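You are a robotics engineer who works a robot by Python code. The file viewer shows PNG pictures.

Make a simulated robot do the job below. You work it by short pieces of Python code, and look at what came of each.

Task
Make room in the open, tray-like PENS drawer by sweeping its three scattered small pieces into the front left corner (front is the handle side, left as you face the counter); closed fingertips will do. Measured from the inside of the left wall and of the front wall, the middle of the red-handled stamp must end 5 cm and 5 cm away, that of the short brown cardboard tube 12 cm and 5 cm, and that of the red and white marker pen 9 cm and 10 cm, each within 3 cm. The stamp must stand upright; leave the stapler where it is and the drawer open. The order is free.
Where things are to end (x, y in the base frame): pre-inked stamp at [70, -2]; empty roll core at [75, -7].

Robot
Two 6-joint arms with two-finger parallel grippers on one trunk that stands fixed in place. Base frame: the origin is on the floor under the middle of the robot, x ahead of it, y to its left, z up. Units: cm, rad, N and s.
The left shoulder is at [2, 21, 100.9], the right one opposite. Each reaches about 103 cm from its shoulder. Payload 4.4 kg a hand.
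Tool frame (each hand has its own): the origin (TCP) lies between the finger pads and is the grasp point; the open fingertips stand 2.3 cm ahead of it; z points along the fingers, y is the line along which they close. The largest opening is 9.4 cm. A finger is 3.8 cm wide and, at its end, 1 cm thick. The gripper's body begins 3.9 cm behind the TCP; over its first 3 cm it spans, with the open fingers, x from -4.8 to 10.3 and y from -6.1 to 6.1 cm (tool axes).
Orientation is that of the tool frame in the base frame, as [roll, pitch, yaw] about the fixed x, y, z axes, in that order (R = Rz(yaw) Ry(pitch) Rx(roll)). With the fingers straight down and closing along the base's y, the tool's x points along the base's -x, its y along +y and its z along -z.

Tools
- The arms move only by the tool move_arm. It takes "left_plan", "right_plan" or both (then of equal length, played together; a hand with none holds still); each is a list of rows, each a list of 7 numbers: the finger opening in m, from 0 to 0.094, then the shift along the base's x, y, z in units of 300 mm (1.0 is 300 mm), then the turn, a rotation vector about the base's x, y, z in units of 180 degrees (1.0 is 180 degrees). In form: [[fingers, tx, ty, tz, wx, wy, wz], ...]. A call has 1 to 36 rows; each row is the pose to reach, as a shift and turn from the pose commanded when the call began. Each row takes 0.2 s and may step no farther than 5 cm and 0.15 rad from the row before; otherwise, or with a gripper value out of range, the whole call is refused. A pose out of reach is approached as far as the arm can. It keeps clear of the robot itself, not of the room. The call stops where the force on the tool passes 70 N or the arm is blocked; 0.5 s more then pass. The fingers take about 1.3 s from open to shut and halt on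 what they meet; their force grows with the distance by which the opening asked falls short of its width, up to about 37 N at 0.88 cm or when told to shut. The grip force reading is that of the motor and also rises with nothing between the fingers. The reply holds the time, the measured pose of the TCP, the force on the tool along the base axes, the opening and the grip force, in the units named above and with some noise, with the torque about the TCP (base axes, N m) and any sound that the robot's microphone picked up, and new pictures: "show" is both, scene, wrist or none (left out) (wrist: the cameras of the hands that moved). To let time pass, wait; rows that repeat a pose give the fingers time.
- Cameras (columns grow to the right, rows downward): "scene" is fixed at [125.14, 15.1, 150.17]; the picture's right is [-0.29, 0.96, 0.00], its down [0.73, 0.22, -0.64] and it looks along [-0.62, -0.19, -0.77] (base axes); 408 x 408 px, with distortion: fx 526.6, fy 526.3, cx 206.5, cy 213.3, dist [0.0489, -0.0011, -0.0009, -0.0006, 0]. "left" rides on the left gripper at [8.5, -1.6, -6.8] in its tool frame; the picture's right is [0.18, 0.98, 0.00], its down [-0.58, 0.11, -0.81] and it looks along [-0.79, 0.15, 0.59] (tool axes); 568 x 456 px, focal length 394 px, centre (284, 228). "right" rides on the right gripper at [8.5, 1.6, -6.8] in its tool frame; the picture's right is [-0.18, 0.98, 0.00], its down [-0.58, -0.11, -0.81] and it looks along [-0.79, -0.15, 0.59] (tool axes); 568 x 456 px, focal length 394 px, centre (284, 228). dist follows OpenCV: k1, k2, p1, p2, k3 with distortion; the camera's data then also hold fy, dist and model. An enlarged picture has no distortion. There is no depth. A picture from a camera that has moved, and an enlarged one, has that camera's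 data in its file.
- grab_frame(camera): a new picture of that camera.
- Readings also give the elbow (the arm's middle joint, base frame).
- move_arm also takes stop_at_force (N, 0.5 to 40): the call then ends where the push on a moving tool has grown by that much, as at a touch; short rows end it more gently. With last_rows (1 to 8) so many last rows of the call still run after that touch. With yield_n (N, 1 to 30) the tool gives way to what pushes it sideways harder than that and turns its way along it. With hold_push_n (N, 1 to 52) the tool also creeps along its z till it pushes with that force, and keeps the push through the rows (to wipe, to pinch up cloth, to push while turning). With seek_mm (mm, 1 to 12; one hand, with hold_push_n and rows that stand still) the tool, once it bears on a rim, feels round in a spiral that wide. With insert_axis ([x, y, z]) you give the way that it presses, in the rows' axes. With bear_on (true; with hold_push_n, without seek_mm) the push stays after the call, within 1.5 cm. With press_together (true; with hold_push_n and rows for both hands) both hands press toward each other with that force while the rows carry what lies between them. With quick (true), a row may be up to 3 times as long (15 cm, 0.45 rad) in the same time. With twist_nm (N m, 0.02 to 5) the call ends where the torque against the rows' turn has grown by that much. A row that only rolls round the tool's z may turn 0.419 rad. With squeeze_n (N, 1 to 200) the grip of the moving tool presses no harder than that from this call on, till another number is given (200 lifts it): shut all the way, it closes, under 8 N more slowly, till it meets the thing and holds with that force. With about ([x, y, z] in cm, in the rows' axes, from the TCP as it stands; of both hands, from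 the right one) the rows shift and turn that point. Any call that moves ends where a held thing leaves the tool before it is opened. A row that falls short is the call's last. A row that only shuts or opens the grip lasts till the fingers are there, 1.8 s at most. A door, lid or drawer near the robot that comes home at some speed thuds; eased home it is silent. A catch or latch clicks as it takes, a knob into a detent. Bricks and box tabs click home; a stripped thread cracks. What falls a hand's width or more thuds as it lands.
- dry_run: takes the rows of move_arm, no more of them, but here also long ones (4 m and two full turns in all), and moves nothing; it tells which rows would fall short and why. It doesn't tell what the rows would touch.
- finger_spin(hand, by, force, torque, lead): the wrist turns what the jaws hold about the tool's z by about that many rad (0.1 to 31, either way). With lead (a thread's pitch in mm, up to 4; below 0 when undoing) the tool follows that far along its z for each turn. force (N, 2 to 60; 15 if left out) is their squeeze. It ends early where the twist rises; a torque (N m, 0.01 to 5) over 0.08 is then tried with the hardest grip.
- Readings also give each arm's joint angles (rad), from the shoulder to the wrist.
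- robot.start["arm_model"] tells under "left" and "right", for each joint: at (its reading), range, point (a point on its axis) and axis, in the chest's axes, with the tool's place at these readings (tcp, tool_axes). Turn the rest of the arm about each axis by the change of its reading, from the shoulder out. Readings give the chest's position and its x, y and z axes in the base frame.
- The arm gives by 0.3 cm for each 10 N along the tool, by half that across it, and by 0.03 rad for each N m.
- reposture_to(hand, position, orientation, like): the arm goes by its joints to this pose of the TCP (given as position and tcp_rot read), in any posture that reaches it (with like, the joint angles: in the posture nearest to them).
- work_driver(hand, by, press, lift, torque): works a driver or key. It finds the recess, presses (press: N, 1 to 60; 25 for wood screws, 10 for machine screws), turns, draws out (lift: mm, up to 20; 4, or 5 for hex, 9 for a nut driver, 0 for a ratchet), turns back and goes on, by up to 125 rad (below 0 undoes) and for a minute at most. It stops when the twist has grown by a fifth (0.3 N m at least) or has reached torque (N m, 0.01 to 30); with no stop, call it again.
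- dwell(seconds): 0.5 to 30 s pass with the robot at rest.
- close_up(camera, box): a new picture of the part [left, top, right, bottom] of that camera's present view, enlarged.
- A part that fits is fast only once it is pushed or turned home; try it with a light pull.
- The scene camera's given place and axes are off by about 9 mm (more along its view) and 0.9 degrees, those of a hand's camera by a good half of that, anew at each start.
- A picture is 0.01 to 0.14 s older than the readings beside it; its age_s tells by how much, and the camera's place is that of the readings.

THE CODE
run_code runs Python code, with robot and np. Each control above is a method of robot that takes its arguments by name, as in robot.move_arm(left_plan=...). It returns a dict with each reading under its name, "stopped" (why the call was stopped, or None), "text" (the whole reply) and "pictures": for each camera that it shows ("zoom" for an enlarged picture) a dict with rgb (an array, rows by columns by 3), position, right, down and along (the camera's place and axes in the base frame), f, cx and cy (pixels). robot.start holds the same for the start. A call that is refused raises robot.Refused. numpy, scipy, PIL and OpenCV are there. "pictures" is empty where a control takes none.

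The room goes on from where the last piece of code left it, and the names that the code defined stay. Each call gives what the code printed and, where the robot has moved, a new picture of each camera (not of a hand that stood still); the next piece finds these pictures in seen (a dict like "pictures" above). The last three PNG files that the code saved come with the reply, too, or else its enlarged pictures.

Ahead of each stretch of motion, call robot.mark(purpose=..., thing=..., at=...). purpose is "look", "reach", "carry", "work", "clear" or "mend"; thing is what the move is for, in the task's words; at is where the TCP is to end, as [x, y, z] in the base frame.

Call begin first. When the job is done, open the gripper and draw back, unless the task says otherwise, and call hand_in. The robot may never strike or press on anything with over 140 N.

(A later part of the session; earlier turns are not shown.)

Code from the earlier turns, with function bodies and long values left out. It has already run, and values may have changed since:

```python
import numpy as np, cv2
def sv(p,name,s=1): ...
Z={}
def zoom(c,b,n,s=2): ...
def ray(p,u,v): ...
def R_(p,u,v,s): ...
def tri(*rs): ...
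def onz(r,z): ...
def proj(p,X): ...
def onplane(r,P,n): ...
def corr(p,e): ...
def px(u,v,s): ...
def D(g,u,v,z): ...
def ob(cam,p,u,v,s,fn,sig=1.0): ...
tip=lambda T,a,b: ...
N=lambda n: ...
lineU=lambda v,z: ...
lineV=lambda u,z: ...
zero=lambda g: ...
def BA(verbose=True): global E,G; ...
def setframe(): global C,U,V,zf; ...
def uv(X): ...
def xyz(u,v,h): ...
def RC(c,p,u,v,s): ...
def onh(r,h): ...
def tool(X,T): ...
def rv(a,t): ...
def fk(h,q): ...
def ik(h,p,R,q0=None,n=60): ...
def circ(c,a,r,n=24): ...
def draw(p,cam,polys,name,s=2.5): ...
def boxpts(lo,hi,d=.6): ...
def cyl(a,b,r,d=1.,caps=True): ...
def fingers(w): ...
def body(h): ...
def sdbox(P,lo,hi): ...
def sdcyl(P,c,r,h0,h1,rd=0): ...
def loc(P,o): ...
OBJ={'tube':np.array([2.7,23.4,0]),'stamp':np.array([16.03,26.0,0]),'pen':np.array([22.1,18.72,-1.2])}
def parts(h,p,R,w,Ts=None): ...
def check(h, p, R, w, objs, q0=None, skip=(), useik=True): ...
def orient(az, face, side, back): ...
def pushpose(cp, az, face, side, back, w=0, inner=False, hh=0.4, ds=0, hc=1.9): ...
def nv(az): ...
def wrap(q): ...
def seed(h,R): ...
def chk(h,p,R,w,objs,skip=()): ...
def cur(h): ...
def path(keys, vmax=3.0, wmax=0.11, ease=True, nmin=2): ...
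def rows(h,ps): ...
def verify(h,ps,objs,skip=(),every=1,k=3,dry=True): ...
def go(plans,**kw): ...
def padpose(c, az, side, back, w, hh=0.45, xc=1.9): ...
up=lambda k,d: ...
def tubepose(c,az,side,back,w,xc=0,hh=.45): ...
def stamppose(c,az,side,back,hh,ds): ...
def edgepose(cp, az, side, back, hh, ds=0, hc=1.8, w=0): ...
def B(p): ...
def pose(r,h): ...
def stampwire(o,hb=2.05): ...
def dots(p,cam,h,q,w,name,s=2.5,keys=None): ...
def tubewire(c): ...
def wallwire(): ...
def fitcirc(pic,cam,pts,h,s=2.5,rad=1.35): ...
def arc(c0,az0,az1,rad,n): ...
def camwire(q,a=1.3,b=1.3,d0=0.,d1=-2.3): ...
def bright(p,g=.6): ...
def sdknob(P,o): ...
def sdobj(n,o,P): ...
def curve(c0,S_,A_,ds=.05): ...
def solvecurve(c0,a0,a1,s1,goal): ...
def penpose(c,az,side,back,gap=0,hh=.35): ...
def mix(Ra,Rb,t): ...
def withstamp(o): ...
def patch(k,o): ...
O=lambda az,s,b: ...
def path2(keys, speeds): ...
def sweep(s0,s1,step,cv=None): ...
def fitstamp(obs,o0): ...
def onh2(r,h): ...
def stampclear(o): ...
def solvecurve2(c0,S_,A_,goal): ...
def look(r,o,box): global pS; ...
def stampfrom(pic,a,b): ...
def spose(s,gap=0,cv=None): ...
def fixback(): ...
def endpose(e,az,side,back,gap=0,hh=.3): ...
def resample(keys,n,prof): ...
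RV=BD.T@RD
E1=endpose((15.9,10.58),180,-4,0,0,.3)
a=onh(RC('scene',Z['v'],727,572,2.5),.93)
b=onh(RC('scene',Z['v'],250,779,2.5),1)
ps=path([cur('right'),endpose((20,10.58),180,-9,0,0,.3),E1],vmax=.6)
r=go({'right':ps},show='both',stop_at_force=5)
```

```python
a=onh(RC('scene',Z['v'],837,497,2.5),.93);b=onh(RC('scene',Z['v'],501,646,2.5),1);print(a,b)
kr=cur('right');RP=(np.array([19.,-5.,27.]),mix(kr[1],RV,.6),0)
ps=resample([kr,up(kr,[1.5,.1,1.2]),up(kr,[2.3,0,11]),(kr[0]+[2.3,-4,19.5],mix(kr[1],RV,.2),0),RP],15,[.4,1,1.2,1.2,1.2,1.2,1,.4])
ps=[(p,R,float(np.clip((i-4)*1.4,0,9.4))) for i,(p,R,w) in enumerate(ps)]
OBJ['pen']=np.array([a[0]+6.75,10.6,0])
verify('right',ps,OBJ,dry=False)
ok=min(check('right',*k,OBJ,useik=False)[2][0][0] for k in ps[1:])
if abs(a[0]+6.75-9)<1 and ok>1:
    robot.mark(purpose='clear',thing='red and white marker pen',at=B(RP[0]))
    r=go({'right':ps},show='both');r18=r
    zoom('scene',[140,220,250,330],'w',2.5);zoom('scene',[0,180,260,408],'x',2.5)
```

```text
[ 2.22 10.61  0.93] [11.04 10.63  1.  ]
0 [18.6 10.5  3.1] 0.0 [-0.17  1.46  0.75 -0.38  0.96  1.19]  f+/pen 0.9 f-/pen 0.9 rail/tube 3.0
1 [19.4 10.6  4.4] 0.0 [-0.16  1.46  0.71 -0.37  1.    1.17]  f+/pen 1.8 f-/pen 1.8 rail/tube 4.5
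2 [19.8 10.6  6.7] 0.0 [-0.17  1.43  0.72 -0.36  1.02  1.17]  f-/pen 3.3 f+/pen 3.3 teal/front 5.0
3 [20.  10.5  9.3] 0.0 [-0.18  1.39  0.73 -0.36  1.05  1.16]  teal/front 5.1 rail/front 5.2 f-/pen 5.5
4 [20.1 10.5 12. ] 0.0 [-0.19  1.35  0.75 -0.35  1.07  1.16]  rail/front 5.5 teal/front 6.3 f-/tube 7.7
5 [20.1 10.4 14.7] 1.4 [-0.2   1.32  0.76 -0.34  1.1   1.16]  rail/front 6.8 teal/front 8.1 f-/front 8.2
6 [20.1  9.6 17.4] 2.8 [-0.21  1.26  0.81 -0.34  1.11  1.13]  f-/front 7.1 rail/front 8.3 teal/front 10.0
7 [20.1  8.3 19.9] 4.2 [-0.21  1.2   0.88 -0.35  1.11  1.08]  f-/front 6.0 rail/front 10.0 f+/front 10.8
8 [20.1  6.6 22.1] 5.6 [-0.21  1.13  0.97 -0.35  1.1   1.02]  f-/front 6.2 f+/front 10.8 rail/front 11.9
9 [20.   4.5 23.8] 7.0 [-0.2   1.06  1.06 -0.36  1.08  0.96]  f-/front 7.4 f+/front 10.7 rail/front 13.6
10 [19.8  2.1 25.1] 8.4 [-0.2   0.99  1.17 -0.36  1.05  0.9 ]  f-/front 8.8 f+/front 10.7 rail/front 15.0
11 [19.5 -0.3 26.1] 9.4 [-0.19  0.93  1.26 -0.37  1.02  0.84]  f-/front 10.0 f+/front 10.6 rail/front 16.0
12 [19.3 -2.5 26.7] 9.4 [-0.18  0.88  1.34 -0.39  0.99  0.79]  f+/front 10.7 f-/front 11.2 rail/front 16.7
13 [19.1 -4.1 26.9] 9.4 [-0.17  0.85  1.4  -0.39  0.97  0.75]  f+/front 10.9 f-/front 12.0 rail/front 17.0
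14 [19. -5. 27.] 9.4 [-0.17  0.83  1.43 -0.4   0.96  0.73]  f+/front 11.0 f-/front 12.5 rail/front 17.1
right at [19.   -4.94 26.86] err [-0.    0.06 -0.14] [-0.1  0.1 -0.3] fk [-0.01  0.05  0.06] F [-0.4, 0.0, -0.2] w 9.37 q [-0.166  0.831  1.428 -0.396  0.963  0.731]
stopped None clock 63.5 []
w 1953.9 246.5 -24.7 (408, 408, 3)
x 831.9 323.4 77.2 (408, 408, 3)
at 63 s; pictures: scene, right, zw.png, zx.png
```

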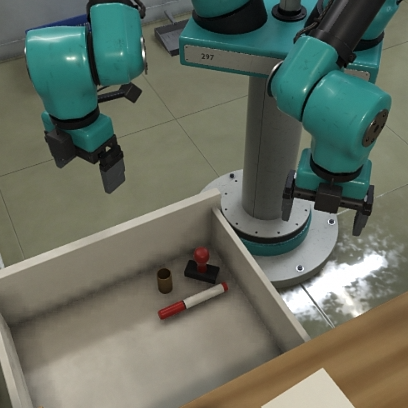

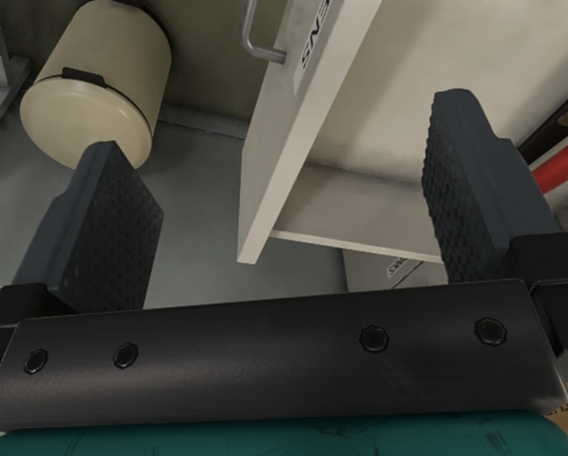

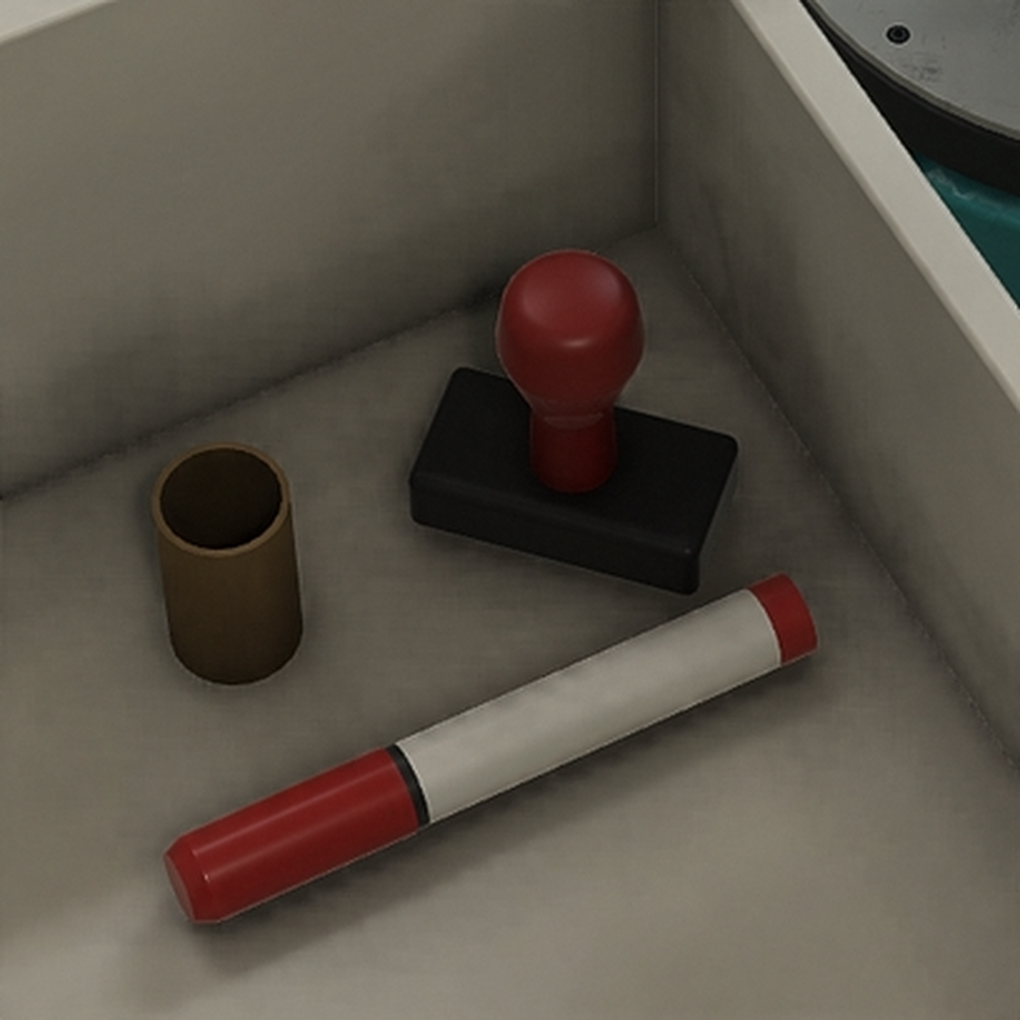

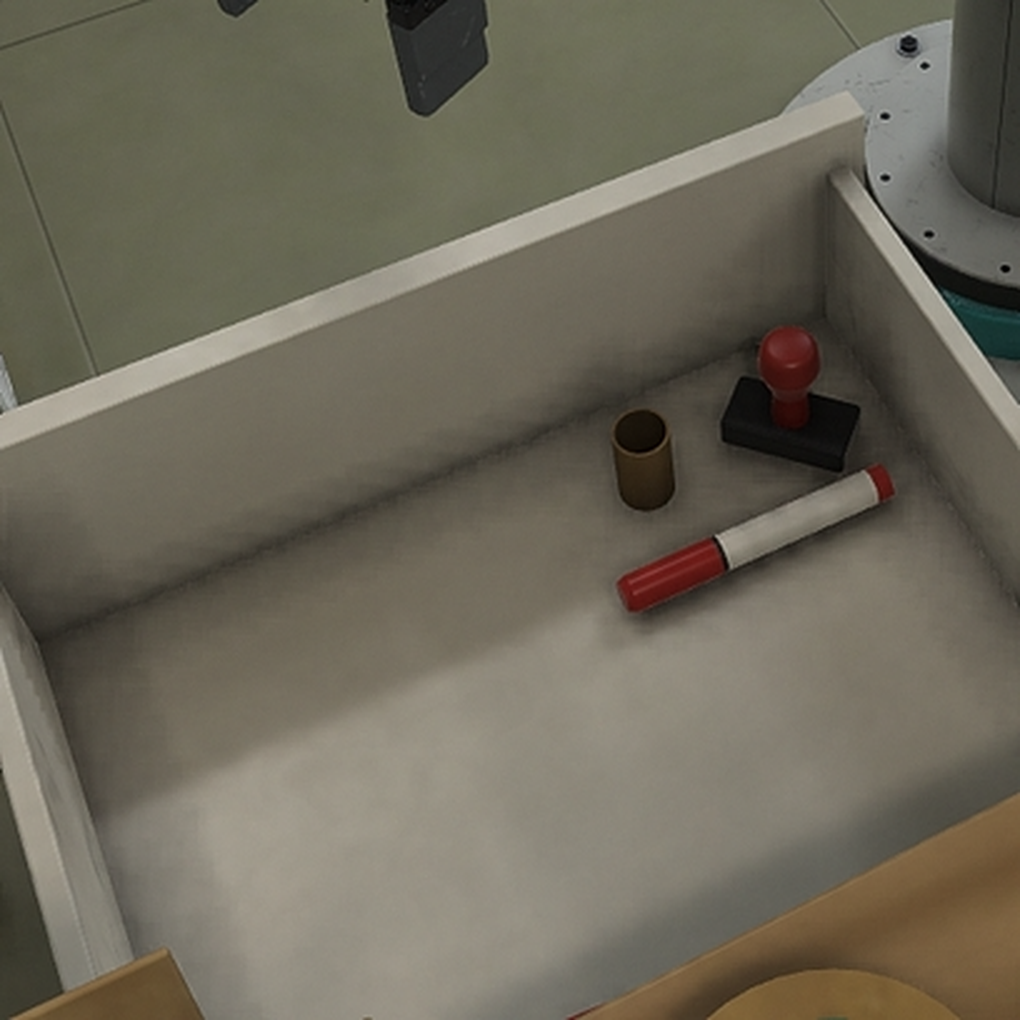

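```python
f=lambda a,h,z='w':onh(RC('scene',Z[z],*a,2.5),h)[:2]
st=np.mean([f(a,2.1) for a in [(458,369),(737,441),(692,552),(411,482)]],0);tb=f((222,498),4.73);pn=(f((803,607),.93)+f((178,888),1))/2
print('corner',f((657,228),0),'stamp',st.round(1),xyz(*st,0).round(1),'tube',tb,xyz(*tb,0).round(1),'pen',pn,'stapler top',f((606,1004),5.8,'x'),'(was 24.42, 28.74)')
```

```text
corner [0.04 0.07] stamp [5. 6.] [70.8 -1.5 67.7] tube [12.27  5.24] [75.3 -7.3 67.7] pen [ 9.05 10.58] stapler top [24.16 28.67] (was 24.42, 28.74)
at 63 s; pictures: none, as the robot has not moved
```

Request:
hand_in()

```text
Handed in.
```

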